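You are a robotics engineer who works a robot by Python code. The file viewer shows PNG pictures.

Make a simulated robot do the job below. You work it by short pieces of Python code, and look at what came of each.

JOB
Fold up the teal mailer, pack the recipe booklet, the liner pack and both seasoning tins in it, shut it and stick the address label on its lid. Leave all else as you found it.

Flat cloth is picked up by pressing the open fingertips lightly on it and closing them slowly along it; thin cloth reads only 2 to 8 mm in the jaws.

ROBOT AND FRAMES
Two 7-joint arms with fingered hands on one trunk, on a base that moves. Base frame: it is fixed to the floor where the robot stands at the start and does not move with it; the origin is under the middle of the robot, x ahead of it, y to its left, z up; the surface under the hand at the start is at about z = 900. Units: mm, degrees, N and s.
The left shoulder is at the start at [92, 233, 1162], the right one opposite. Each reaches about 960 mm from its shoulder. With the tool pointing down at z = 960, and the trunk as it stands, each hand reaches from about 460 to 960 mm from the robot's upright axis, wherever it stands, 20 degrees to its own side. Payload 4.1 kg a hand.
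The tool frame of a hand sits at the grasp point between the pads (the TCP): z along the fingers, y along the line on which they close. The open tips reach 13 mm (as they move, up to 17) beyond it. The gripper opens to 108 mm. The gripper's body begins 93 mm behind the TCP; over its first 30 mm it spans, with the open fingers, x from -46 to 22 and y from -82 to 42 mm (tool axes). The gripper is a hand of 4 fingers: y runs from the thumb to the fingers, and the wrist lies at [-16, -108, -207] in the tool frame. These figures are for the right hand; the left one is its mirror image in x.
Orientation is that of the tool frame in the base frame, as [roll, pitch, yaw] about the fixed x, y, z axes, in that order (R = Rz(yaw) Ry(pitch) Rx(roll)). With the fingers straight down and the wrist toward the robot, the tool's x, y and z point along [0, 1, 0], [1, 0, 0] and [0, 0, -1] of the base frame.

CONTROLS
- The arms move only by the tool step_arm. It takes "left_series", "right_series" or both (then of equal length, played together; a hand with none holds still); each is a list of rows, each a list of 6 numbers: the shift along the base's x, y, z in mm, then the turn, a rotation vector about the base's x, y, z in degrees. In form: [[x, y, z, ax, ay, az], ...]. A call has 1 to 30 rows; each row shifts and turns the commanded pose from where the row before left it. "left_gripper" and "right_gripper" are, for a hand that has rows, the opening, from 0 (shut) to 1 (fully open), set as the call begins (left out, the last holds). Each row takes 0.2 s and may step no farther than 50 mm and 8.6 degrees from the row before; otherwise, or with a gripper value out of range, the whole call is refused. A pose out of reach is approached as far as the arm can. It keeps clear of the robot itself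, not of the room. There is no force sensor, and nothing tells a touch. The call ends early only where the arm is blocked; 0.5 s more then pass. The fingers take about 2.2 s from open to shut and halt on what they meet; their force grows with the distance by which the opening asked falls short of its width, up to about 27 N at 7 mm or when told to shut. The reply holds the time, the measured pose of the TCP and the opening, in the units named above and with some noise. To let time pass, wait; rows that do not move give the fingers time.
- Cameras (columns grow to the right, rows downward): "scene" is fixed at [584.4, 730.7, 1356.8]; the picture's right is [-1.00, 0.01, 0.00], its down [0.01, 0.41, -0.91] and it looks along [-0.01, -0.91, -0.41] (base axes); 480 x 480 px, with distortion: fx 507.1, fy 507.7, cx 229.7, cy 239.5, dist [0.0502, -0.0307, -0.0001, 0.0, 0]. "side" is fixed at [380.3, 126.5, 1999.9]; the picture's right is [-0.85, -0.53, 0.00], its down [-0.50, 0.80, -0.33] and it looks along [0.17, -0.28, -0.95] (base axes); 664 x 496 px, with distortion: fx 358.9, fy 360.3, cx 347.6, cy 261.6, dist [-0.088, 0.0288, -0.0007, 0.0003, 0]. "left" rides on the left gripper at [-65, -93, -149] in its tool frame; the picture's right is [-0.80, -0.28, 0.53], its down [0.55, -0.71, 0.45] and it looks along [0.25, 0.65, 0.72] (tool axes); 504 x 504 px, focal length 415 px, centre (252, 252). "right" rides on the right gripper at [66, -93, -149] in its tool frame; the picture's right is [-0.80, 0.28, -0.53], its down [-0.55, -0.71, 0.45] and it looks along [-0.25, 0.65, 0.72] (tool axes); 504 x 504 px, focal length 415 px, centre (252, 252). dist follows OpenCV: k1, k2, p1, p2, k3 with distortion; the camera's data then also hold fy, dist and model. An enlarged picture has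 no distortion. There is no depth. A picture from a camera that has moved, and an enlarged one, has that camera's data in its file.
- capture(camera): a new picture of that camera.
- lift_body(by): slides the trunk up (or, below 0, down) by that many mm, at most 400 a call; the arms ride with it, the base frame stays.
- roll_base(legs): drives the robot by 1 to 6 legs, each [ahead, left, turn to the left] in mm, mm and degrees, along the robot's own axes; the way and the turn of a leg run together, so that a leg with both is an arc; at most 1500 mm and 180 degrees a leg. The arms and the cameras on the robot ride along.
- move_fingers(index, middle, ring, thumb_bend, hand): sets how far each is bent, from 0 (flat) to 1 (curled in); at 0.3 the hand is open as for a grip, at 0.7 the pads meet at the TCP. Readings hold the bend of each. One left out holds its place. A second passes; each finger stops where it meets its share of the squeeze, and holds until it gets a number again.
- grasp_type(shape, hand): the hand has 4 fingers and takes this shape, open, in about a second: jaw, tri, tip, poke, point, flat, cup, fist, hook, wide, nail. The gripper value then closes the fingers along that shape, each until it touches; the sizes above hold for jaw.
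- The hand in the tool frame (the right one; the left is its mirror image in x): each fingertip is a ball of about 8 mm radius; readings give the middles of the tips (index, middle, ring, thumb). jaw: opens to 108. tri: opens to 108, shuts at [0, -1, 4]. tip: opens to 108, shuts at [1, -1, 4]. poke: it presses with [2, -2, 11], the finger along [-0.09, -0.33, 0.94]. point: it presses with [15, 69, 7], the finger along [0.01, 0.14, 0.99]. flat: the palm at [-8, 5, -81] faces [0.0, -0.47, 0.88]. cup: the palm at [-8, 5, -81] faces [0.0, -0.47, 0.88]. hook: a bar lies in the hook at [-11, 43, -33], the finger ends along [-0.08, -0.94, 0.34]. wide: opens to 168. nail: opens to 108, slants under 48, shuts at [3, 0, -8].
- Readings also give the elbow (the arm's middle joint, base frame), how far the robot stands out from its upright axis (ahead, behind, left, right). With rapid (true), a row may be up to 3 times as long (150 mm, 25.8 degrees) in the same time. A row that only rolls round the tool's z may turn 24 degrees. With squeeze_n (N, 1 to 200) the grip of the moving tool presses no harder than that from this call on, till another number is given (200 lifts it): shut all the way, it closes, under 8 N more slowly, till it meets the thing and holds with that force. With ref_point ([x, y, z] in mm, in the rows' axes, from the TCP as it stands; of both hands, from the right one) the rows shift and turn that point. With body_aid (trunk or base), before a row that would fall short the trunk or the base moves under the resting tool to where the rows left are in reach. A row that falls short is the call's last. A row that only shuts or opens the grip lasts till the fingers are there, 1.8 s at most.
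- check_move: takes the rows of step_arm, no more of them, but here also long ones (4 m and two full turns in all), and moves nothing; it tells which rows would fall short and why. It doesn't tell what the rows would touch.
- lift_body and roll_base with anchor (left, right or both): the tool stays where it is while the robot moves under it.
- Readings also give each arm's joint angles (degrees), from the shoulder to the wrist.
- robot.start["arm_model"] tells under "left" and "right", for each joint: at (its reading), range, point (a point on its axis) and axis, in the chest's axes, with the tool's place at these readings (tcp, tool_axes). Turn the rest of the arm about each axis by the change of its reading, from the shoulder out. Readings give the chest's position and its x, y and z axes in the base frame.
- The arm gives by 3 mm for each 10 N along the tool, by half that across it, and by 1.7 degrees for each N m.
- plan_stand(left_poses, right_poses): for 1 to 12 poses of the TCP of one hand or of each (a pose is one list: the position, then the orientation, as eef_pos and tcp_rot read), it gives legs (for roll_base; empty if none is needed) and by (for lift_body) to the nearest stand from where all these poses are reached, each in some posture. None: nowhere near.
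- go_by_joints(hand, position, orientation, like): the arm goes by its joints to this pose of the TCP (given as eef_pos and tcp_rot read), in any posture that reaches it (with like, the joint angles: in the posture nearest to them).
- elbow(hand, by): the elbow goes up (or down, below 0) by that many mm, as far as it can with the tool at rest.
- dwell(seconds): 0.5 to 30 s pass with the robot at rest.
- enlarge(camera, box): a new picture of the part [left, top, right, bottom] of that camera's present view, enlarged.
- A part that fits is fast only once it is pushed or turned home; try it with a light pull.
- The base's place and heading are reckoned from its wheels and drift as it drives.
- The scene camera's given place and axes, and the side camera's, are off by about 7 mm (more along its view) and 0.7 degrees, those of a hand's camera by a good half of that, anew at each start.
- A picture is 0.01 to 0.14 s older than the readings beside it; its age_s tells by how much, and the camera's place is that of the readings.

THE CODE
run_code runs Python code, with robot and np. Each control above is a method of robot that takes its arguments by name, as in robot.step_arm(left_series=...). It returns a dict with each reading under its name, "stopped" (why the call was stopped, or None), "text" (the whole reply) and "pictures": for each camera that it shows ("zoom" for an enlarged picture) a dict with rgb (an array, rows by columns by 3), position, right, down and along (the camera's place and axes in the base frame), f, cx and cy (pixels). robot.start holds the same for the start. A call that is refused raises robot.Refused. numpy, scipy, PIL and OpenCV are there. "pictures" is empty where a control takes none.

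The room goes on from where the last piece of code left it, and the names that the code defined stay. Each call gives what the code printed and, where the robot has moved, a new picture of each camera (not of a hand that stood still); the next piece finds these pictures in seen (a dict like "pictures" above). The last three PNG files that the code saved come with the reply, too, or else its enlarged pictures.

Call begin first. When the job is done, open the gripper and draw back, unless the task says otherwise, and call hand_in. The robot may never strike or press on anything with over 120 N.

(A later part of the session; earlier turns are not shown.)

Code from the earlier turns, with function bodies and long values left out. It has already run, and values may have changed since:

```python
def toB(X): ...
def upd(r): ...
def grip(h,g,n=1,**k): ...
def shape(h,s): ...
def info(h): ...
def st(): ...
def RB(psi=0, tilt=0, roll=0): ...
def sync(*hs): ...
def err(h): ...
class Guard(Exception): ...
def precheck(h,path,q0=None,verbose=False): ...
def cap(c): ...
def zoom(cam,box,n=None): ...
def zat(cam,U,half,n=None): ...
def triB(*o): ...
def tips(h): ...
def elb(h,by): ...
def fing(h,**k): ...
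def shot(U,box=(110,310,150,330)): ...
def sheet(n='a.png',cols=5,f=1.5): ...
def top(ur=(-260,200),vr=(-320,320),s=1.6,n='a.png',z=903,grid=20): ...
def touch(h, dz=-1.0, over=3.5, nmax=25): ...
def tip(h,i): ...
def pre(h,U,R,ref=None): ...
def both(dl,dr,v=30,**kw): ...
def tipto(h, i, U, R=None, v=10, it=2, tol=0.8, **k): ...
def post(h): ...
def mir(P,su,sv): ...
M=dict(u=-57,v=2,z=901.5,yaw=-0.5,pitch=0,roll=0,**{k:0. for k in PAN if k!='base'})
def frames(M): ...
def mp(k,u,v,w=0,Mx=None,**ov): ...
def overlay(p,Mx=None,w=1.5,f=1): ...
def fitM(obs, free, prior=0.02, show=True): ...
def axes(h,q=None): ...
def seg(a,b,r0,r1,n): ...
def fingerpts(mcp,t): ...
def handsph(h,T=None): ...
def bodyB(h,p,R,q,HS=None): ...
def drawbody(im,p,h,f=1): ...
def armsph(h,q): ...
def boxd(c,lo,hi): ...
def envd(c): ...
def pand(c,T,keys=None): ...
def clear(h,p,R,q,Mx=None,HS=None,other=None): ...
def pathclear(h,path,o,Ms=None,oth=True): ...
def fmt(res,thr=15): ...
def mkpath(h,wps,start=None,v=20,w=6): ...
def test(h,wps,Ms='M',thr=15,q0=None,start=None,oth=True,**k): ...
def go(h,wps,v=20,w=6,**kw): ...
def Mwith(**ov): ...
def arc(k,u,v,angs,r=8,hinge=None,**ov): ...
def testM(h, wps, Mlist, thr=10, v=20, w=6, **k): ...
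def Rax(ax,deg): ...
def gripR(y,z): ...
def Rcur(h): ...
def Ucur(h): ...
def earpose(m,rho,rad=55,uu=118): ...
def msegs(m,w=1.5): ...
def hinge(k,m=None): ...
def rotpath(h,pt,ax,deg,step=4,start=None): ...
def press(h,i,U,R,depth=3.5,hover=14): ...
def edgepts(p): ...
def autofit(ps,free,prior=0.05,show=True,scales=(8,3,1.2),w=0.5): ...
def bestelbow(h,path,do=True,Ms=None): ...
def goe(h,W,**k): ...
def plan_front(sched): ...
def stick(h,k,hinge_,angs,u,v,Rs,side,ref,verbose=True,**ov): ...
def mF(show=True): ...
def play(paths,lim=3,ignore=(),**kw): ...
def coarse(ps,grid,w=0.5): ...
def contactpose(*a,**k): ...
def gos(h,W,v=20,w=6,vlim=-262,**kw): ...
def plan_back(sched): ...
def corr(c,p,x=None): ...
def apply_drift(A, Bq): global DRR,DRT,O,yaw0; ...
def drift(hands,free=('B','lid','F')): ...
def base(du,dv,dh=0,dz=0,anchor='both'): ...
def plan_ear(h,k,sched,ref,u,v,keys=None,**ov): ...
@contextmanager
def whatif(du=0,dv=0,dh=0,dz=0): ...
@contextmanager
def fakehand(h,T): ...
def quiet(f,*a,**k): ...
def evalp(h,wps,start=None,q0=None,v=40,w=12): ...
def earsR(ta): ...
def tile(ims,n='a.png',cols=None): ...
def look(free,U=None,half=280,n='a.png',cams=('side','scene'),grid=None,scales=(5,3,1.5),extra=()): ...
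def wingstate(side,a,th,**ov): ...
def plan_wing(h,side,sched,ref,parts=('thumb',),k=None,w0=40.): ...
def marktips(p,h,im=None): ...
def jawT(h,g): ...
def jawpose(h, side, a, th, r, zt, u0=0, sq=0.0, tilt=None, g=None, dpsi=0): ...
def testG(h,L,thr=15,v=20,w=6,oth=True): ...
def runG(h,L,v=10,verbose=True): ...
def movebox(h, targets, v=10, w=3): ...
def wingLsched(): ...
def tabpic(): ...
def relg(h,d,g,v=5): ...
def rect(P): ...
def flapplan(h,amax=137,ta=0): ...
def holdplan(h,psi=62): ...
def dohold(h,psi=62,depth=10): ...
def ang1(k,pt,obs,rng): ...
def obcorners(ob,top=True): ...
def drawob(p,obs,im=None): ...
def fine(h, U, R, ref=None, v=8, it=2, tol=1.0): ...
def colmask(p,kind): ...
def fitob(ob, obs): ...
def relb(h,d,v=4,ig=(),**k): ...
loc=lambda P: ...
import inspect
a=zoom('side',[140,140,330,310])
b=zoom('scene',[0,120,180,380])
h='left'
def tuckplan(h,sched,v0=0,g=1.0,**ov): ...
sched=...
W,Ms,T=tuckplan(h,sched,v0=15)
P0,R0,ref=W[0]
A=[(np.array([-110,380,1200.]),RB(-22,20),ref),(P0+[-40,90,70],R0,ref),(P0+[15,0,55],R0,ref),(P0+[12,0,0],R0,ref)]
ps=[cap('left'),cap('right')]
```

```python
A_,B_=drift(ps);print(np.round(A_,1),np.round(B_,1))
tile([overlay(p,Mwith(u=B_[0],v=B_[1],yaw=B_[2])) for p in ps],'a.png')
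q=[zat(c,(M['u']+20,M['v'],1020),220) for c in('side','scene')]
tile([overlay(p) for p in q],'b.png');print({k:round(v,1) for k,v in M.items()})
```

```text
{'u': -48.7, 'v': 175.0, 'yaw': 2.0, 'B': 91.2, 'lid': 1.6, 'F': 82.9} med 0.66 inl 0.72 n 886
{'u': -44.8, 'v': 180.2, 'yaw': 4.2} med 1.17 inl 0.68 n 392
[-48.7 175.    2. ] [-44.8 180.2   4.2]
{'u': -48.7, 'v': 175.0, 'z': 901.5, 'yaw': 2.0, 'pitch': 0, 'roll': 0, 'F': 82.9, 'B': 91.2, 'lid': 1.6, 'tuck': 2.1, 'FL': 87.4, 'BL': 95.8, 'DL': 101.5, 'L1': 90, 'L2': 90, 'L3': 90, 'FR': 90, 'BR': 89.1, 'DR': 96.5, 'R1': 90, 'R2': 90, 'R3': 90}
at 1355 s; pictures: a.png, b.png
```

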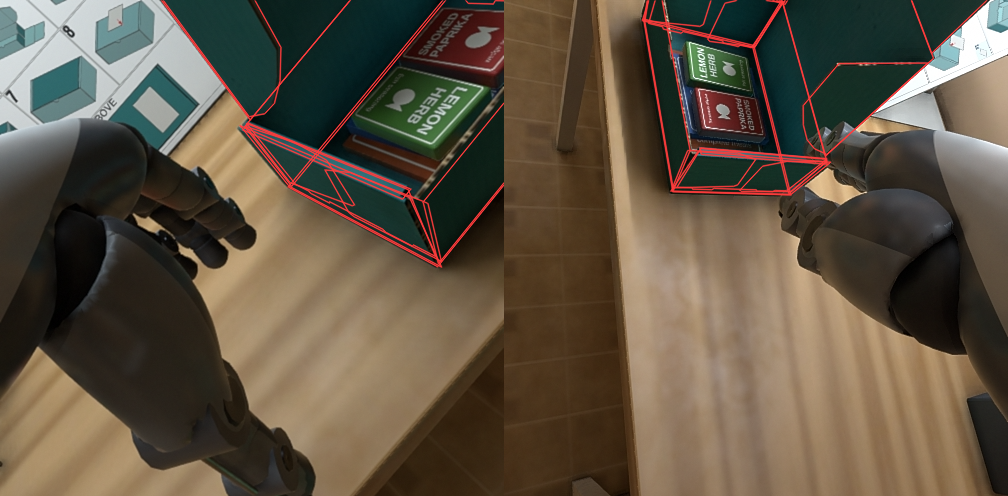

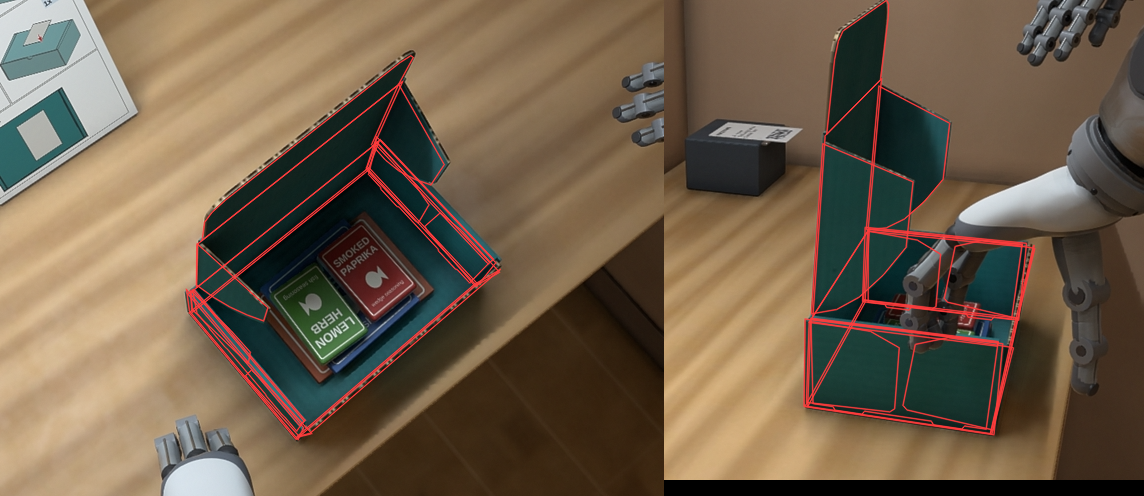

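```python
keep=dict(M)
M['F']=87
autofit(ps,['u','v','yaw','F'],scales=(6,3,1.5));Mh=dict(M)
for p in ps:
    M.update(Mh);autofit([p],['u','v','yaw'],scales=(3,1.5))
M.update(keep)
z1=zat('left',(M['u'],M['v']+60,950),150);z2=zat('right',(M['u'],M['v']-40,950),150)
tile([overlay(z1,Mh),overlay(z2,Mh)],'a.png');tile([z1['rgb'],z2['rgb']],'b.png')
```

```text
{'u': -44.9, 'v': 180.3, 'yaw': 4.3, 'F': 85.9} med 1.14 inl 0.71 n 392
{'u': -45.0, 'v': 180.9, 'yaw': 4.2} med 0.42 inl 0.72 n 258
{'u': -46.0, 'v': 178.8, 'yaw': 3.8} med 0.68 inl 0.72 n 134
at 1355 s; pictures: a.png, b.png
```

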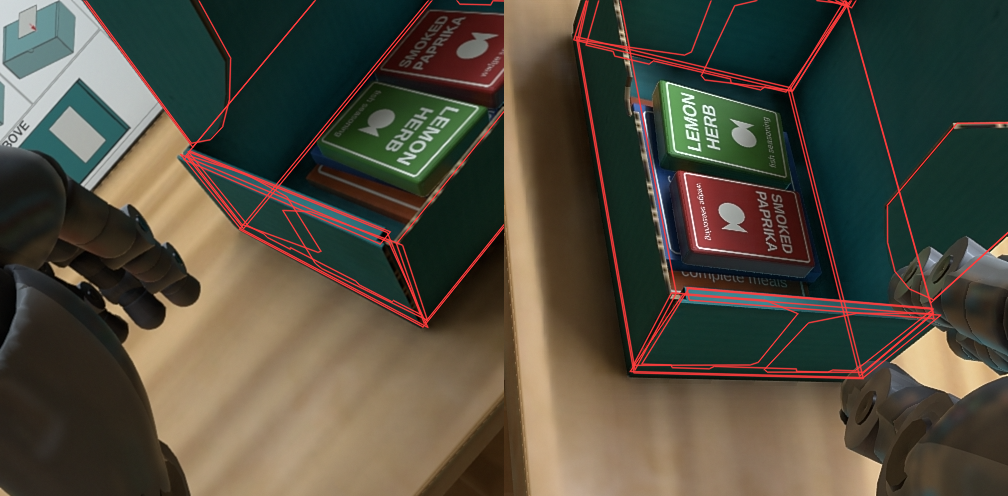

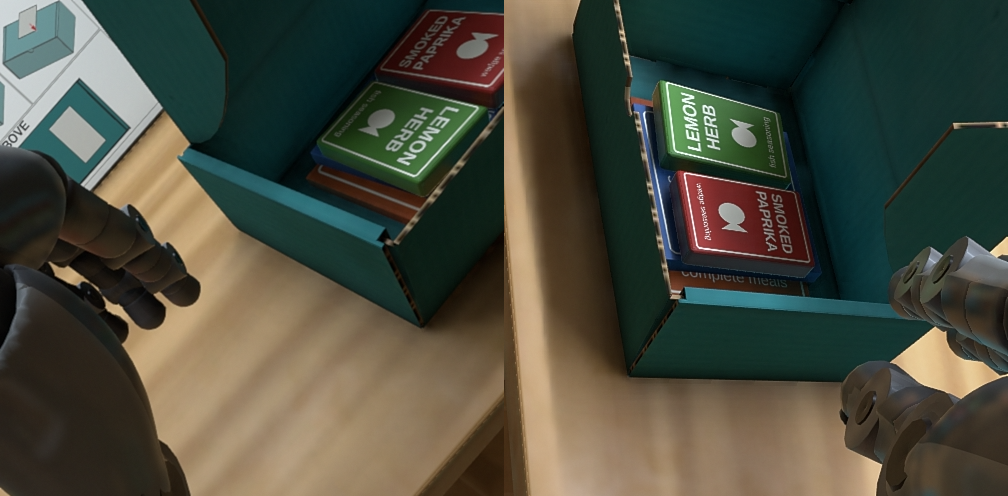

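```python
M['F']=86
apply_drift([M['u'],M['v'],M['yaw']],[-45.3,180,4.0]);sync()
h='left';grip(h,1.0,squeeze_n=200);sync()
sched=[(0,2,58,-25,20),(10,4,58,-25,20),(20,7,59,-25,18),(30,9,60,-25,15),(40,10,60,-25,12),(50,10,60,-25,10),(60,10,60,-25,10),(70,10,60,-25,10),(80,10,60,-25,10),(86,11,60,-25,10),(85,25,59,-25,12),(84,40,58,-25,15),(83,55,57,-25,20),(82,65,56,-25,25)]
W,Ms,T=quiet(tuckplan,h,sched,v0=15)
P0,R0,ref=W[0]
A=[(np.array([-110,380,1200.]),RB(-22,20),ref),(P0+[-40,90,70],R0,ref),(P0+[15,0,55],R0,ref),(P0+[12,0,0],R0,ref)]
bestelbow(h,mkpath(h,A+W));testM(h,A+W,[Mwith()]*len(A)+Ms,thr=12)
go(h,A[:3],v=25);print(err(h))
ps=look([],U=(M['u']+20,M['v'],1080),half=260,extra=['left'])
```

```text
left elbow by -64 marg 13 env 40
left marg 13 err 0.2 vmin 255 elbclr 145 q [  8.3   3.8 -53.9  95.9 -30.3 -46.4  45.1] elb [-624.3  518.1 1030.2]
   n 54 ring-tuck:-2@52 idx-tuck:-1@36 mid-tuck:0@47
(array([ 0. , -0.9, -0.9]), array([-0.1, -0.3,  0.1]))
at 1362 s; pictures: scene, left, side, a.png
```

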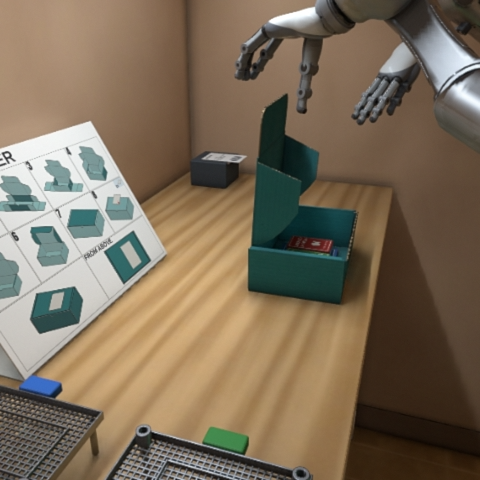

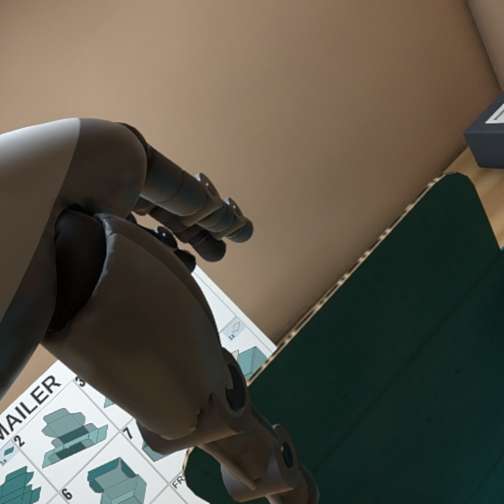

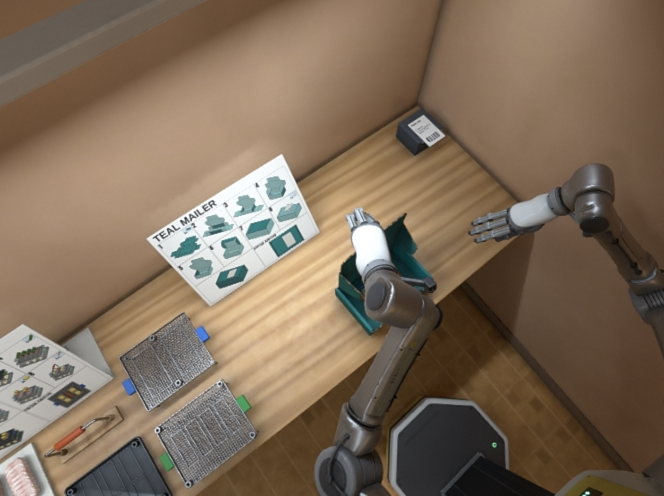

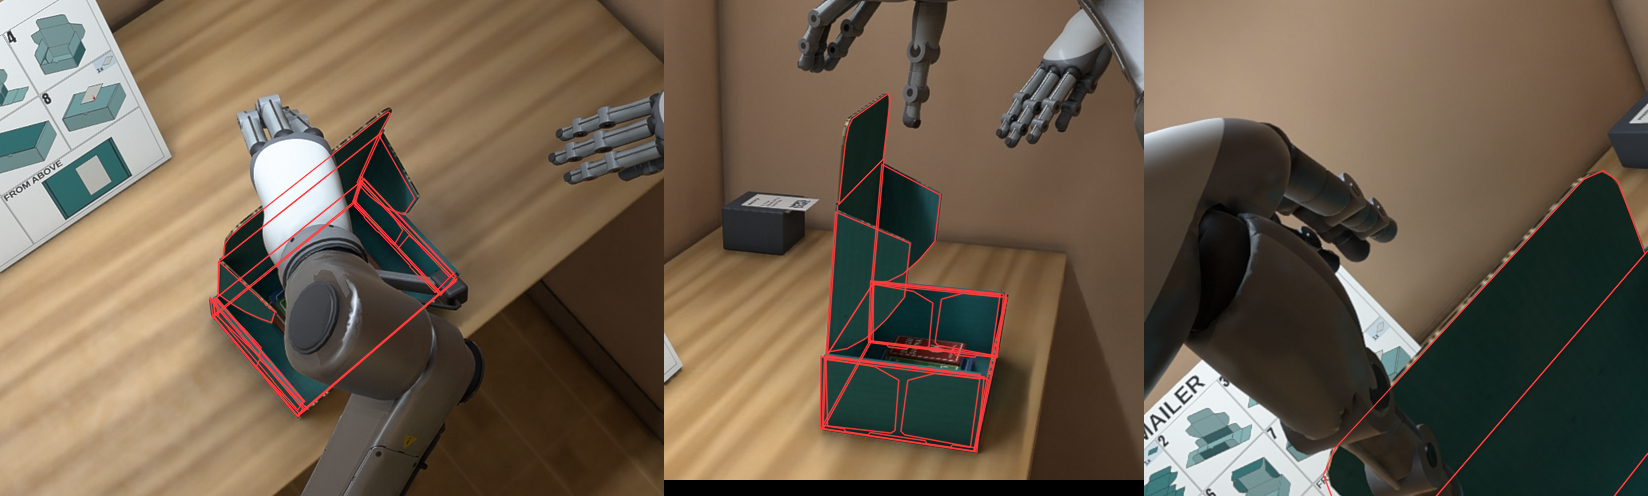

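```python
go(h,[A[3]],v=15);go(h,W[:4],v=12);print(err(h))
M.update(lid=30,tuck=9)
ps=look(['u','v','yaw','lid','tuck','B'],U=(M['u']-10,M['v'],1050),half=220,extra=['right'])
```

```text
(array([2.1, 1.4, 0.8]), array([-0.1, -0.2, -0.2]))
{'u': -50.7, 'v': 174.1, 'yaw': 1.7, 'lid': 31.7, 'tuck': 5.6, 'B': 89.6} med 0.85 inl 0.76 n 1095
at 1367 s; pictures: scene, left, side, a.png
```

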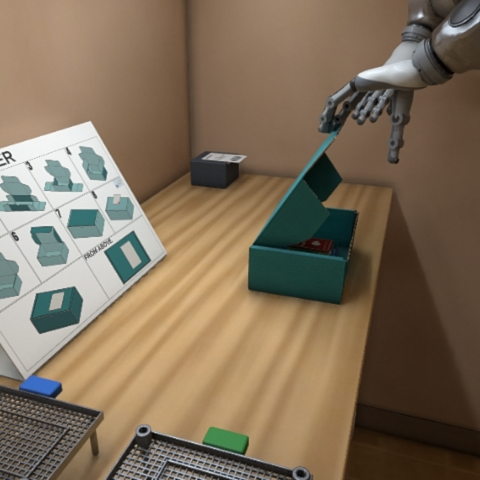

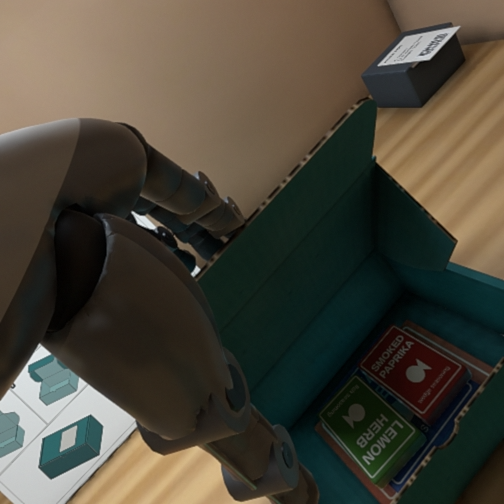

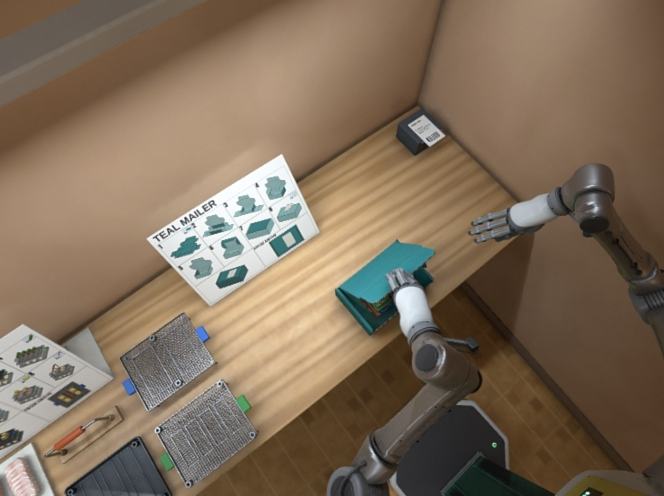

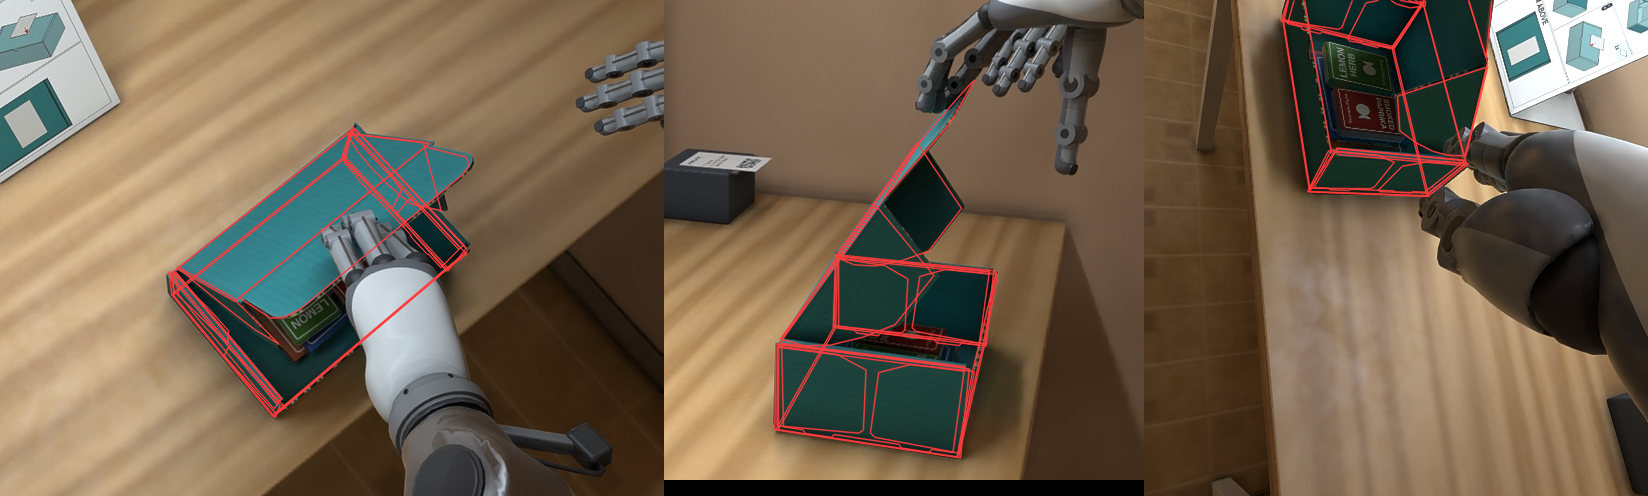

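```python
M.update(u=-48.8,v=175,yaw=1.9,B=91)
go(h,W[4:8],v=10);print(err(h))
M.update(lid=71,tuck=8)
ps=look(['lid','tuck'],U=(M['u']-30,M['v'],990),half=200,extra=['right'])
tile([p['rgb'] for p in ps],'b.png')
```

```text
(array([-0.3,  1.1,  1.4]), array([-0. , -0.1, -0. ]))
{'lid': 71.2, 'tuck': 8.7} med 0.69 inl 0.75 n 987
at 1371 s; pictures: scene, left, side, a.png, b.png
```

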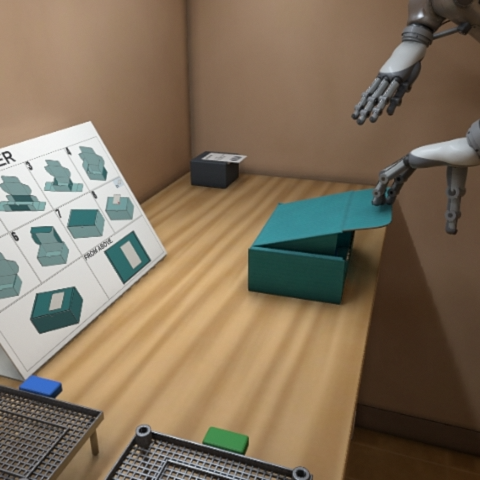

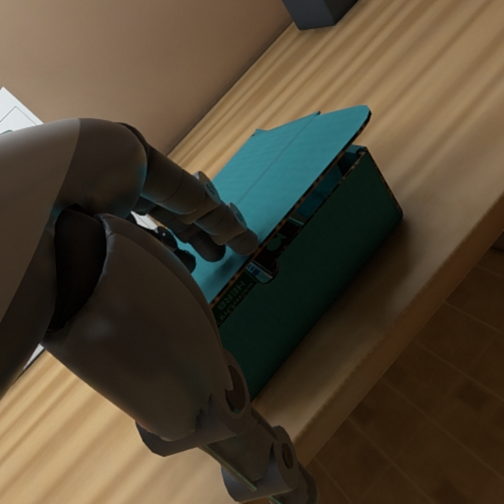

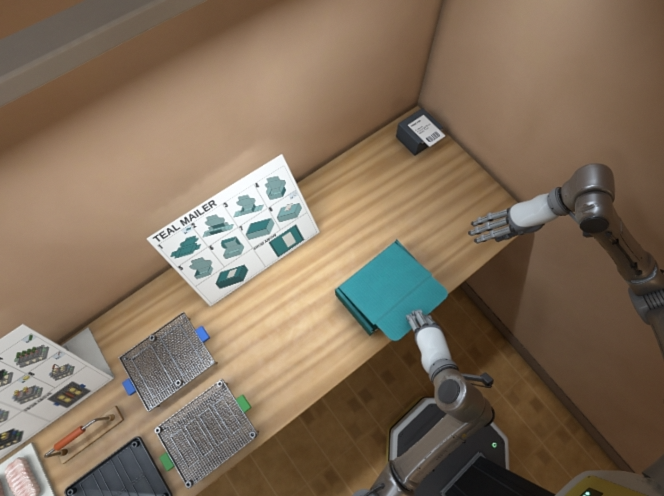

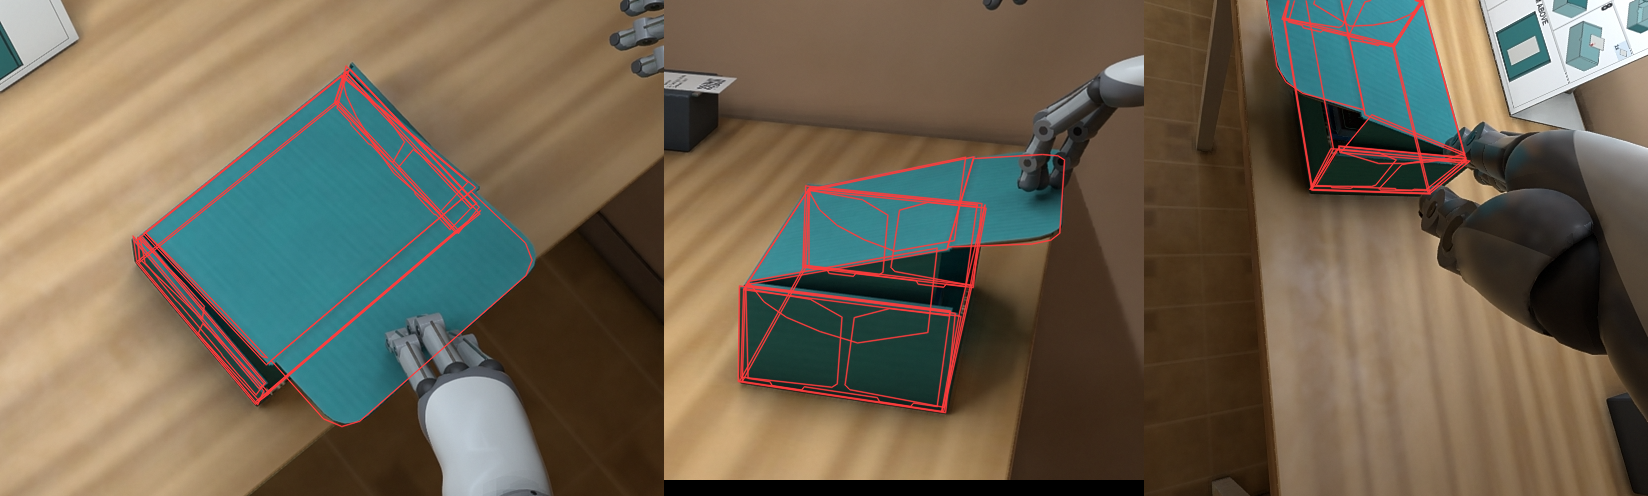

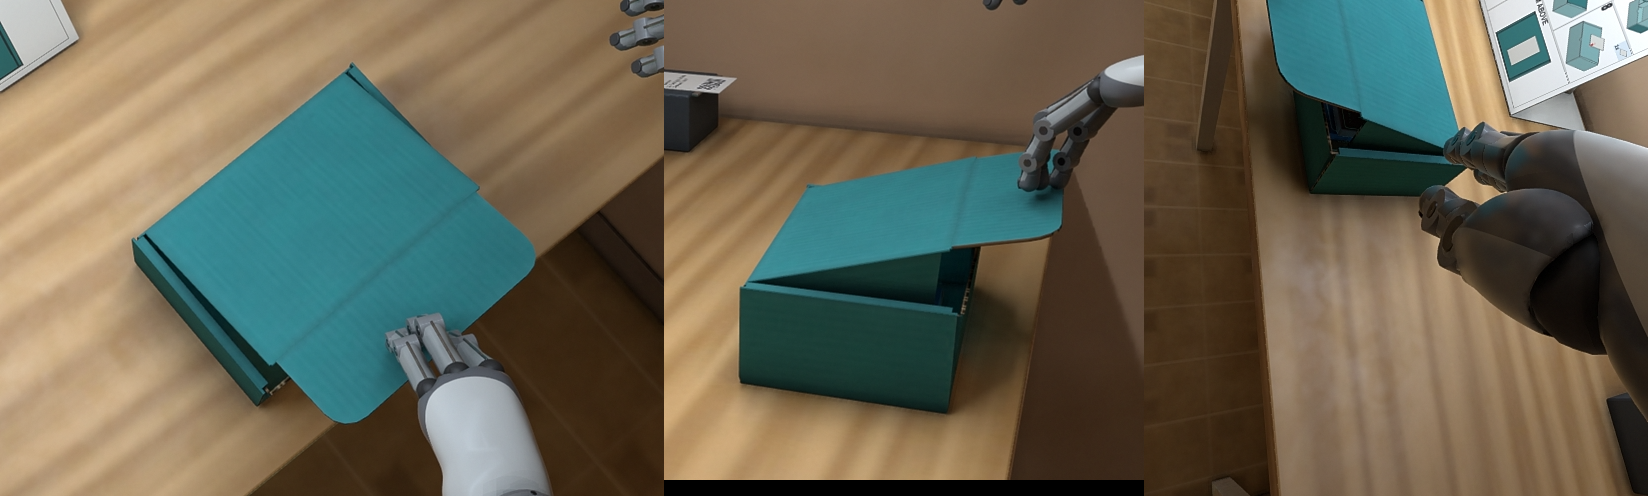

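```python
h='right';info(h)
ref=tip(h,1)
ml=Mwith(lid=55,tuck=60,B=88)
for ps_ in(45,60,75,90):
  for ta in(-30,-15,0,15):
    for ro in (0,):
      R=RB(ps_+M['yaw'],ta,ro)
      try: P,who,w=contactpose(h,Mwith(B=90),'B',80.5+42,-10,R,ref,['B'],w0=80.,parts=['idx','mid','ring'])
      except Guard as e: print(ps_,ta,e);continue
      Wr=[(P+[10,-90,130],R,ref),(P+[15,0,90],R,ref),(P+[8,0,0],R,ref),(P,R,ref)]
      path=mkpath(h,Wr);m,E,vmin,ze,o=precheck(h,path)
      print(ps_,ta,ro,np.round(loc(P)),who,'marg %.0f err %.0f vmin %.0f'%(m,E,vmin),np.round(o[-1][0]),fmt(pathclear(h,path[-1:],o[-1:],ml),25))
```

```text
right [195.3, -414.0, 1146.8] [-169.7, -0.2, 123.8] w 0.0 flat [0.0, 0.0, 0.0, 0.7] [[12.9, 103.6, -26.2], [-12.5, 114.5, -20.4], [-35.2, 105.3, -25.2], [13.7, 53.4, -29.9]]
45 -30 0 [119. -10. 944.] idx-B marg 14 err 0 vmin -249 [ 56.  21. -38.  53.  50. -85. -15.] thumb-lid:-11@0 idx-lid:-3@0 idx-B:-3@0 thumb-B:7@0 mid-lid:13@0 mid-B:13@0
45 -15 0 [129. -10. 944.] idx-B marg 17 err 0 vmin -248 [ 45.  23. -30.  64.  48. -74. -18.] thumb-lid:-10@0 idx-lid:-2@0 idx-B:-2@0 thumb-B:2@0 mid-B:12@0 mid-lid:12@0 palm-lid:16@0 thumb-DR:21@0 ring-lid:22@0 ring-B:22@0
45 0 0 [145. -10. 944.] idx-B marg 18 err 0 vmin -248 [ 39.  22. -21.  64.  50. -61. -29.] thumb-lid:-18@0 cam-tuck:-17@0 thumb-DR:-9@0 thumb-B:-8@0 palm-DR:-5@0 palm-lid:-5@0 cam-lid:-4@0 idx-lid:-3@0 idx-B:-3@0 cam-DR:2@0 mid-lid:9@0 mid-B:9@0 thumb-R2:13@0 thumb-R3:13@0 palm-B:14@0 ring-lid:17@0 ring-B:17@0 thumb-R1:18@0 thumb-BR:19@0 wrist-lid:22@0 palm-R2:23@0 palm-R3:23@0 wrist-tuck:24@0 wrist-DR:24@0 palm-R1:25@0
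45 15 0 [160. -10. 944.] idx-B marg 18 err 0 vmin -249 [ 37.  18. -12.  56.  61. -49. -49.] palm-DR:-25@0 palm-lid:-25@0 thumb-DR:-20@0 thumb-R3:-18@0 thumb-R2:-18@0 thumb-BR:-12@0 palm-R2:-11@0 palm-R3:-11@0 thumb-R1:-11@0 palm-R1:-11@0 idx-lid:-10@0 palm-B:-10@0 thumb-B:-10@0 idx-B:-9@0 palm-BR:-8@0 wrist-lid:-2@0 fore-lid:-1@0 cam-DR:-1@0 mid-lid:-1@0 mid-B:-1@0 wrist-DR:-0@0 fore-DR:1@0 wrist-tuck:1@0 fore-tuck:2@0 thumb-lid:3@0 ring-lid:9@0 ring-B:9@0 cam-R1:9@0 cam-R2:9@0 cam-R3:11@0 cam-FR:12@0 cam-F:14@0 ring-DR:17@0 ring-BR:22@0 thumb-base:22@0 ring-R2:22@0 ring-R3:22@0 cam-tuck:23@0 ring-R1:25@0
60 -30 0 [120. -10. 944.] idx-B marg 15 err 0 vmin -249 [ 61.  19. -39.  41.  55. -81. -36.] thumb-lid:-11@0 idx-lid:-3@0 idx-B:-3@0 thumb-B:1@0 mid-lid:17@0 mid-B:17@0
60 -15 0 [126. -10. 944.] idx-B marg 17 err 0 vmin -248 [ 52.  23. -30.  51.  57. -74. -41.] thumb-lid:-11@0 idx-lid:-2@0 idx-B:-2@0 thumb-B:-2@0 thumb-DR:9@0 mid-lid:15@0 mid-B:15@0 palm-lid:20@0 thumb-R2:20@0 thumb-R3:20@0
60 0 0 [137. -10. 944.] idx-B marg 18 err 0 vmin -248 [ 48.  22. -20.  46.  64. -65. -55.] thumb-DR:-13@0 thumb-lid:-13@0 thumb-B:-8@0 thumb-R2:-5@0 thumb-R3:-5@0 idx-lid:-3@0 idx-B:-3@0 thumb-R1:-0@0 thumb-BR:0@0 palm-lid:3@0 palm-DR:7@0 mid-lid:13@0 mid-B:13@0 palm-B:15@0 palm-R2:19@0 palm-R3:19@0 cam-lid:19@0 cam-DR:19@0 palm-R1:20@0 palm-BR:22@0 cam-tuck:24@0
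60 15 0 [157. -10. 944.] idx-B marg 4 err 18 vmin -249 [ 53.  21. -21.  25.  91. -57. -81.] thumb-R3:-16@0 palm-DR:-15@0 palm-lid:-15@0 thumb-B:-14@0 thumb-R1:-14@0 thumb-BR:-13@0 palm-R1:-10@0 palm-B:-10@0 palm-R2:-10@0 palm-R3:-10@0 palm-BR:-8@0 thumb-R2:-6@0 idx-lid:-3@0 idx-B:-3@0 thumb-DR:-2@0 thumb-lid:2@0 mid-lid:14@0 mid-B:14@0 idx-DR:17@0 idx-R3:21@0 idx-R2:21@0 mid-DR:22@0 idx-BR:23@0 thumb-base:25@0
75 -30 0 [118. -10. 944.] idx-B marg 3 err 14 vmin -249 [ 73.  15. -72.  16.  91. -71. -62.] thumb-lid:-9@0 thumb-B:-7@0 idx-lid:-3@0 idx-B:-3@0 mid-B:19@0 mid-lid:19@0
75 -15 0 [121. -10. 944.] idx-B marg 12 err 14 vmin -249 [ 67.  22. -57.  25.  91. -67. -69.] thumb-lid:-11@0 thumb-B:-8@0 idx-B:-3@0 idx-lid:-2@0 thumb-DR:3@0 thumb-R2:10@0 thumb-R3:10@0 thumb-R1:15@0 thumb-BR:15@0 mid-lid:17@0 mid-B:17@0 palm-lid:25@0
75 0 0 [126. -10. 944.] idx-B marg 3 err 21 vmin -249 [ 59.  25. -41.  30.  91. -63. -77.] thumb-R3:-13@0 thumb-B:-11@0 thumb-DR:-10@0 thumb-BR:-10@0 thumb-R1:-9@0 thumb-R2:-8@0 thumb-lid:-7@0 idx-lid:-3@0 idx-B:-3@0 palm-lid:9@0 palm-DR:11@0 palm-B:14@0 mid-lid:17@0 mid-B:17@0 palm-R1:20@0 palm-R2:21@0 palm-R3:21@0 palm-BR:23@0 idx-DR:23@0
75 15 0 [136. -10. 944.] idx-B marg 18 err 42 vmin -249 [ 54.  23. -22.  26.  91. -62. -91.] thumb-BR:-9@0 thumb-B:-9@0 thumb-R1:-9@0 palm-lid:-7@0 palm-B:-7@0 palm-R1:-7@0 palm-R2:-5@0 palm-DR:-3@0 palm-BR:-3@0 thumb-R3:-3@0 idx-lid:-3@0 idx-B:-3@0 palm-R3:0@0 idx-DR:4@0 thumb-R2:7@0 idx-R2:9@0 idx-R3:9@0 idx-BR:10@0 idx-R1:12@0 thumb-DR:14@0 thumb-lid:14@0 mid-lid:15@0 mid-B:15@0 mid-DR:18@0 mid-BR:21@0 mid-R1:23@0 mid-R2:23@0 mid-R3:23@0 thumb-base:24@0
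90 -30 0 [116. -10. 944.] idx-B marg 15 err 24 vmin -250 [ 72.  20. -73.  26.  91. -69. -73.] thumb-B:-3@0 thumb-lid:-3@0 idx-B:-2@0 idx-lid:-2@0 mid-B:21@0 mid-lid:21@0
90 -15 0 [116. -10. 944.] idx-B marg 14 err 34 vmin -250 [ 66.  25. -58.  29.  91. -67. -81.] thumb-B:-3@0 idx-B:-2@0 thumb-lid:-1@0 idx-lid:-1@0 thumb-DR:7@0 thumb-R2:11@0 thumb-R3:11@0 thumb-BR:12@0 thumb-R1:13@0 mid-lid:20@0 mid-B:20@0
90 0 0 [116. -10. 944.] idx-B marg 14 err 139 vmin -249 [ 53.  25. -15.  30.  64. -74. -83.] thumb-B:-2@0 idx-B:-2@0 idx-lid:-1@0 thumb-BR:-0@0 thumb-R1:0@0 thumb-lid:4@0 thumb-DR:5@0 thumb-R3:5@0 thumb-R2:5@0 palm-lid:15@0 palm-B:16@0 palm-DR:19@0 mid-lid:20@0 mid-B:20@0 idx-DR:22@0 palm-R2:23@0 palm-R3:23@0 palm-R1:23@0
90 15 0 [116. -10. 944.] idx-B marg 17 err 193 vmin -249 [  59.   30.  -56.   27.  124.  -62. -103.] palm-B:-3@0 palm-lid:-3@0 idx-B:-2@0 palm-DR:-2@0 thumb-B:-2@0 palm-BR:0@0 thumb-BR:0@0 idx-lid:1@0 thumb-R1:1@0 palm-R1:1@0 palm-R2:3@0 palm-R3:3@0 idx-DR:3@0 idx-BR:6@0 thumb-R3:6@0 idx-R2:8@0 idx-R3:8@0 idx-R1:8@0 mid-lid:19@0 mid-B:19@0 thumb-R2:20@0 mid-DR:21@0 mid-BR:23@0 thumb-lid:23@0 thumb-base:24@0 thumb-DR:24@0 mid-R1:25@0
at 1371 s; pictures: none, as the robot has not moved
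```

```python
h='right'
for g in(1.0,0.0):
 T=jawT(h,g);ref=T[0]
 with fakehand(h,T):
  for ps_ in(45,60,72):
   for ta in(-12,0):
    for v0 in (-30,-60):
      R=RB(ps_+M['yaw'],ta,0)
      try: P,who,w=contactpose(h,Mwith(B=90),'B',80.5+58,v0,R,ref,['B'],w0=80.,parts=['idx','mid','ring'])
      except Guard as e: print(ps_,ta,e);continue
      Wr=[(P+[10,-90,130],R,ref),(P+[15,0,90],R,ref),(P+[8,0,0],R,ref),(P,R,ref)]
      path=mkpath(h,Wr);m,E,vmin,ze,o=precheck(h,path)
      print(g,ps_,ta,np.round(loc(P)),who,'marg %.0f err %.0f'%(m,E),np.round(o[-1][0]),fmt(pathclear(h,path[-1:],o[-1:],ml),16))
```

```text
1.0 45 -12 [ 93. -30. 960.] idx-B marg 17 err 0 [ 47.  24. -28.  63.  49. -73. -19.] thumb-lid:-10@0 thumb-DR:-10@0 idx-B:-3@0 thumb-R1:-2@0 thumb-R2:-2@0 idx-lid:-2@0 thumb-BR:4@0 thumb-R3:4@0 mid-B:11@0 mid-lid:12@0
1.0 45 -12 [ 93. -60. 960.] idx-B marg 17 err 0 [ 47.  25. -27.  63.  51. -74. -22.] idx-B:-3@0 idx-lid:-2@0 mid-B:11@0 mid-lid:12@0 thumb-DR:13@0 thumb-lid:13@0
1.0 45 0 [ 96. -30. 960.] idx-B marg 17 err 0 [ 40.  23. -21.  69.  50. -65. -25.] thumb-DR:-10@0 thumb-lid:-9@0 thumb-R1:-6@0 thumb-R2:-6@0 thumb-BR:-3@0 idx-B:-3@0 idx-lid:-2@0 thumb-R3:0@0 mid-lid:10@0 mid-B:10@0
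1.0 45 0 [ 96. -60. 960.] idx-B marg 18 err 0 [ 40.  25. -19.  68.  52. -66. -28.] idx-B:-3@0 idx-lid:-2@0 mid-lid:10@0 mid-B:10@0 thumb-DR:12@0 thumb-lid:12@0
1.0 60 -12 [ 92. -30. 960.] idx-B marg 17 err 0 [ 53.  23. -28.  51.  58. -74. -41.] idx-B:-3@0 idx-lid:-2@0 thumb-DR:7@0 thumb-lid:7@0 thumb-R1:12@0 thumb-R2:12@0 mid-B:14@0 mid-lid:14@0 thumb-BR:15@0
1.0 60 -12 [ 92. -60. 960.] idx-B marg 17 err 0 [ 53.  25. -27.  50.  59. -74. -44.] idx-B:-3@0 idx-lid:-2@0 mid-B:14@0 mid-lid:14@0
1.0 60 0 [ 94. -30. 960.] idx-B marg 17 err 0 [ 47.  24. -20.  55.  63. -69. -48.] idx-B:-3@0 idx-lid:-1@0 thumb-DR:5@0 thumb-lid:5@0 thumb-R1:7@0 thumb-R2:7@0 thumb-BR:11@0 mid-lid:13@0 mid-B:13@0 thumb-R3:13@0
1.0 60 0 [ 94. -60. 960.] idx-B marg 17 err 0 [ 47.  25. -19.  53.  64. -70. -51.] idx-B:-3@0 idx-lid:-1@0 mid-lid:13@0 mid-B:13@0
1.0 72 -12 [ 92. -30. 960.] idx-B marg 5 err 1 [ 72.  14. -33.   7.  73. -69. -75.] idx-B:-3@0 idx-lid:-2@0 mid-B:15@0 mid-lid:16@0
1.0 72 -12 [ 92. -60. 960.] idx-B marg 17 err 3 [ 64.  26. -49.  32.  86. -69. -63.] idx-B:-3@0 idx-lid:-2@0 mid-B:15@0 mid-lid:16@0
1.0 72 0 [ 93. -30. 960.] idx-B marg 7 err 2 [ 69.  18. -29.   9.  84. -68. -84.] idx-B:-3@0 idx-lid:-1@0 thumb-R1:13@0 thumb-R2:13@0 mid-lid:15@0 mid-B:15@0
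1.0 72 0 [ 93. -60. 960.] idx-B marg 17 err 7 [ 63.  25. -37.  24.  90. -68. -77.] idx-B:-3@0 idx-lid:-1@0 mid-lid:15@0 mid-B:15@0
0.0 45 -12 [ 90. -30. 960.] idx-B marg 17 err 0 [ 56.  17. -31.  45.  51. -67. -24.] thumb-B:-9@0 thumb-lid:-7@0 idx-B:-2@0 idx-lid:4@0 mid-B:11@0
0.0 45 -12 [ 90. -60. 960.] idx-B marg 17 err 0 [ 55.  19. -29.  45.  52. -67. -27.] thumb-B:-9@0 thumb-lid:-7@0 idx-B:-2@0 idx-lid:4@0 mid-B:11@0 thumb-DR:12@0 thumb-R3:16@0 thumb-R2:16@0
0.0 45 0 [ 90. -30. 960.] idx-B marg 17 err 0 [ 47.  19. -24.  58.  50. -61. -26.] thumb-B:-9@0 thumb-lid:-9@0 idx-B:-2@0 idx-lid:1@0 mid-B:11@0 mid-lid:14@0
0.0 45 0 [ 90. -60. 960.] idx-B marg 17 err 0 [ 46.  21. -22.  58.  52. -62. -29.] thumb-B:-9@0 thumb-lid:-9@0 idx-B:-2@0 idx-lid:1@0 thumb-DR:6@0 thumb-R2:11@0 thumb-R3:11@0 mid-B:11@0 mid-lid:14@0 thumb-BR:16@0
0.0 60 -12 [ 90. -30. 960.] idx-B marg 17 err 2 [ 63.  18. -43.  33.  72. -64. -44.] thumb-lid:-11@0 thumb-B:-11@0 idx-B:-2@0 idx-lid:3@0 mid-B:14@0
0.0 60 -12 [ 90. -60. 960.] idx-B marg 6 err 2 [ 71.  13. -40.   8.  77. -62. -61.] thumb-lid:-11@0 thumb-B:-11@0 idx-B:-2@0 idx-lid:3@0 thumb-DR:10@0 thumb-R2:13@0 thumb-R3:13@0 mid-B:14@0
0.0 60 0 [ 90. -30. 960.] idx-B marg 17 err 0 [ 53.  19. -23.  45.  63. -65. -49.] thumb-lid:-10@0 thumb-B:-10@0 idx-B:-2@0 idx-lid:0@0 mid-B:14@0 mid-lid:15@0
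0.0 60 0 [ 90. -60. 960.] idx-B marg 17 err 0 [ 53.  21. -21.  44.  64. -66. -52.] thumb-lid:-10@0 thumb-B:-10@0 idx-B:-2@0 idx-lid:0@0 thumb-DR:4@0 thumb-R2:7@0 thumb-R3:7@0 thumb-BR:12@0 thumb-R1:14@0 mid-B:14@0 mid-lid:15@0
0.0 72 -12 [ 90. -30. 960.] idx-B marg 3 err 15 [ 72.  13. -56.  12.  93. -64. -68.] thumb-lid:-6@0 thumb-B:-6@0 idx-B:-2@0 idx-lid:1@0
0.0 72 -12 [ 90. -60. 960.] idx-B marg 3 err 15 [ 71.  15. -55.  13.  93. -65. -70.] thumb-lid:-6@0 thumb-B:-6@0 idx-B:-2@0 idx-lid:1@0 thumb-DR:11@0 thumb-R2:14@0 thumb-R3:14@0
0.0 72 0 [ 90. -30. 960.] idx-B marg 6 err 13 [ 66.  18. -42.  21.  91. -63. -73.] thumb-B:-7@0 thumb-lid:-6@0 idx-B:-3@0 idx-lid:-1@0 mid-B:15@0 mid-lid:16@0
0.0 72 0 [ 90. -60. 960.] idx-B marg 12 err 15 [ 64.  22. -41.  25.  91. -65. -72.] thumb-B:-7@0 thumb-lid:-6@0 idx-B:-3@0 idx-lid:-1@0 thumb-DR:4@0 thumb-R2:8@0 thumb-R3:8@0 thumb-BR:11@0 thumb-R1:13@0 mid-B:15@0 mid-lid:16@0
at 1371 s; pictures: none, as the robot has not moved
```

```python
h='right';shape(h,'jaw');grip(h,1.0,squeeze_n=200);upd(robot.dwell(seconds=1));sync(h);info(h)
ref=tip(h,0);Rr=RB(57+M['yaw'],-6,0)
Pb,who,w=contactpose(h,Mwith(B=90),'B',80.5+55,-52,Rr,ref,['B'],w0=80.,parts=['idx','mid','ring']);print(loc(Pb),who)
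Wr=[(Pb+[-20,-110,140],Rr,ref),(Pb+[15,0,100],Rr,ref),(Pb+[10,0,0],Rr,ref)]
test(h,Wr,thr=25)
gos(h,Wr,v=20,vlim=-285);print(fine(h,Pb+[3,0,0],Rr,ref,v=4))
ps=look([],U=(M['u']+20,M['v']-20,980),half=190,extra=['right'])
```

```text
right [195.3, -414.1, 1146.7] [-169.6, -0.2, 123.9] w 103.5 jaw [0.31, 0.3, 0.3, 0.32] [[9.5, 61.0, 3.2], [-10.4, 61.5, 4.6], [-27.0, 62.2, 0.4], [-6.9, -61.0, 1.6]]
[ 93.6 -52.  956.5] idx-B
right marg 17 err 0.0 vmin -248 elbclr 213 q [ 50.9  23.8 -23.7  50.   60.3 -69.6 -44.4] elb [-337.8  -37.3 1216.3]
   n 24 idx-lid:11@23 idx-B:11@23
[ 1.8 -0.1  1.6]
at 1382 s; pictures: scene, right, side, a.png
```

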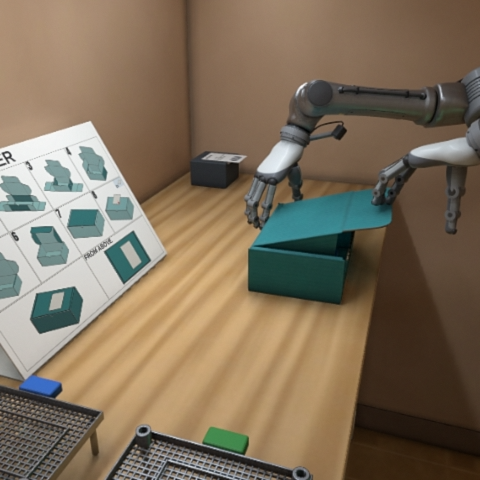

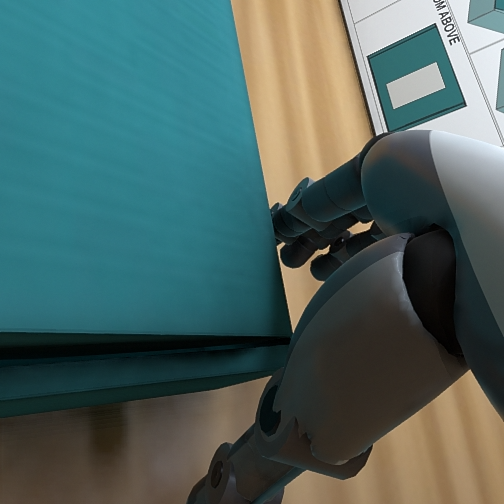

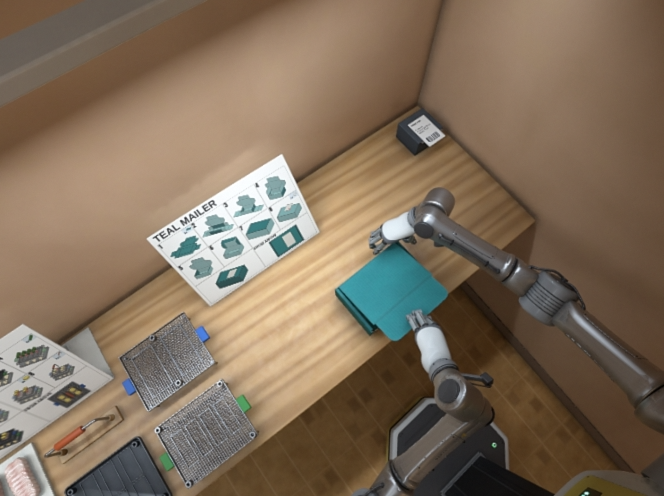

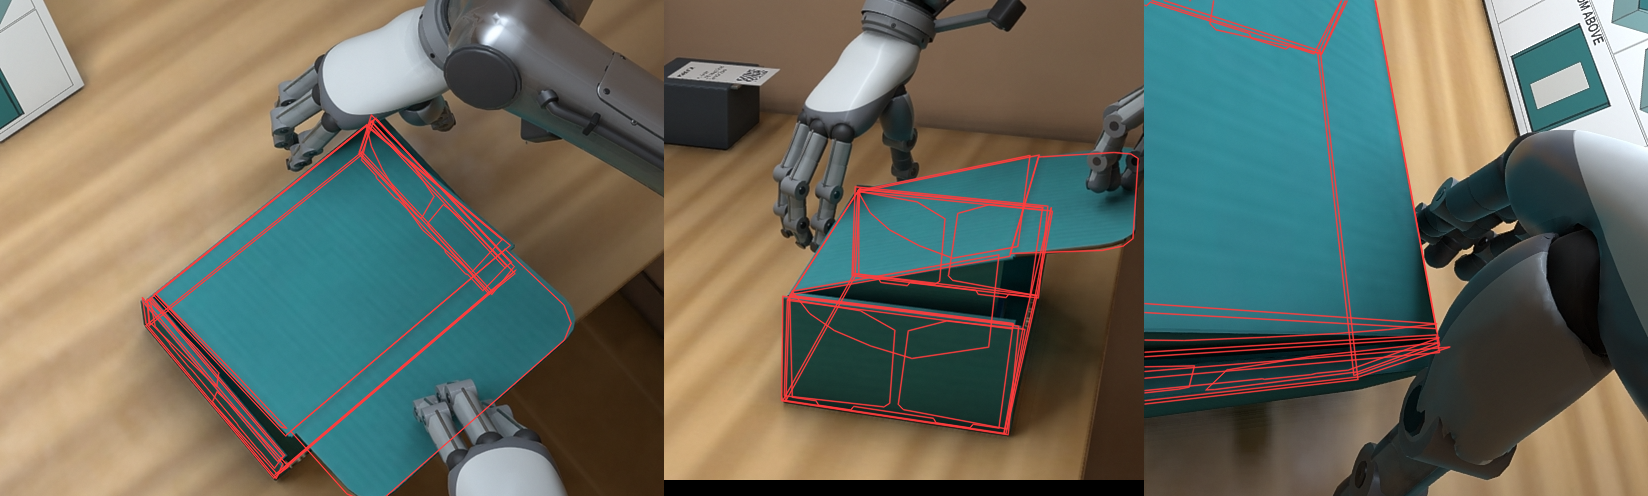

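```python
h='left'
go(h,W[8:12],v=6);print(err(h),err('right'));info(h)
M.update(lid=84,tuck=40)
ps=look(['lid','tuck','F'],U=(M['u']-40,M['v'],970),half=170,extra=['left'],grid={'tuck':[-10,-5,0,5,10],'lid':[-4,-2,0,2,4]})
tile([p['rgb'] for p in ps],'b.png')
```

```text
(array([0.2, 0.4, 2.9]), array([-0.3, -0.7, -0.2])) (array([ 0.8,  0.7, -0.1]), array([ 0.1,  0.2, -0.1]))
left [261.8, -77.9, 963.7] [164.2, 0.0, 47.0] w 105.2 jaw [0.32, 0.3, 0.3, 0.31] [[-8.2, 56.7, 5.2], [8.9, 62.0, 4.5], [27.7, 61.7, -0.1], [7.4, -61.1, 2.0]]
{'lid': 85.5, 'tuck': 30.2, 'F': 85.9} med 1.23 inl 0.64 n 1032
at 1386 s; pictures: scene, left, side, a.png, b.png
```

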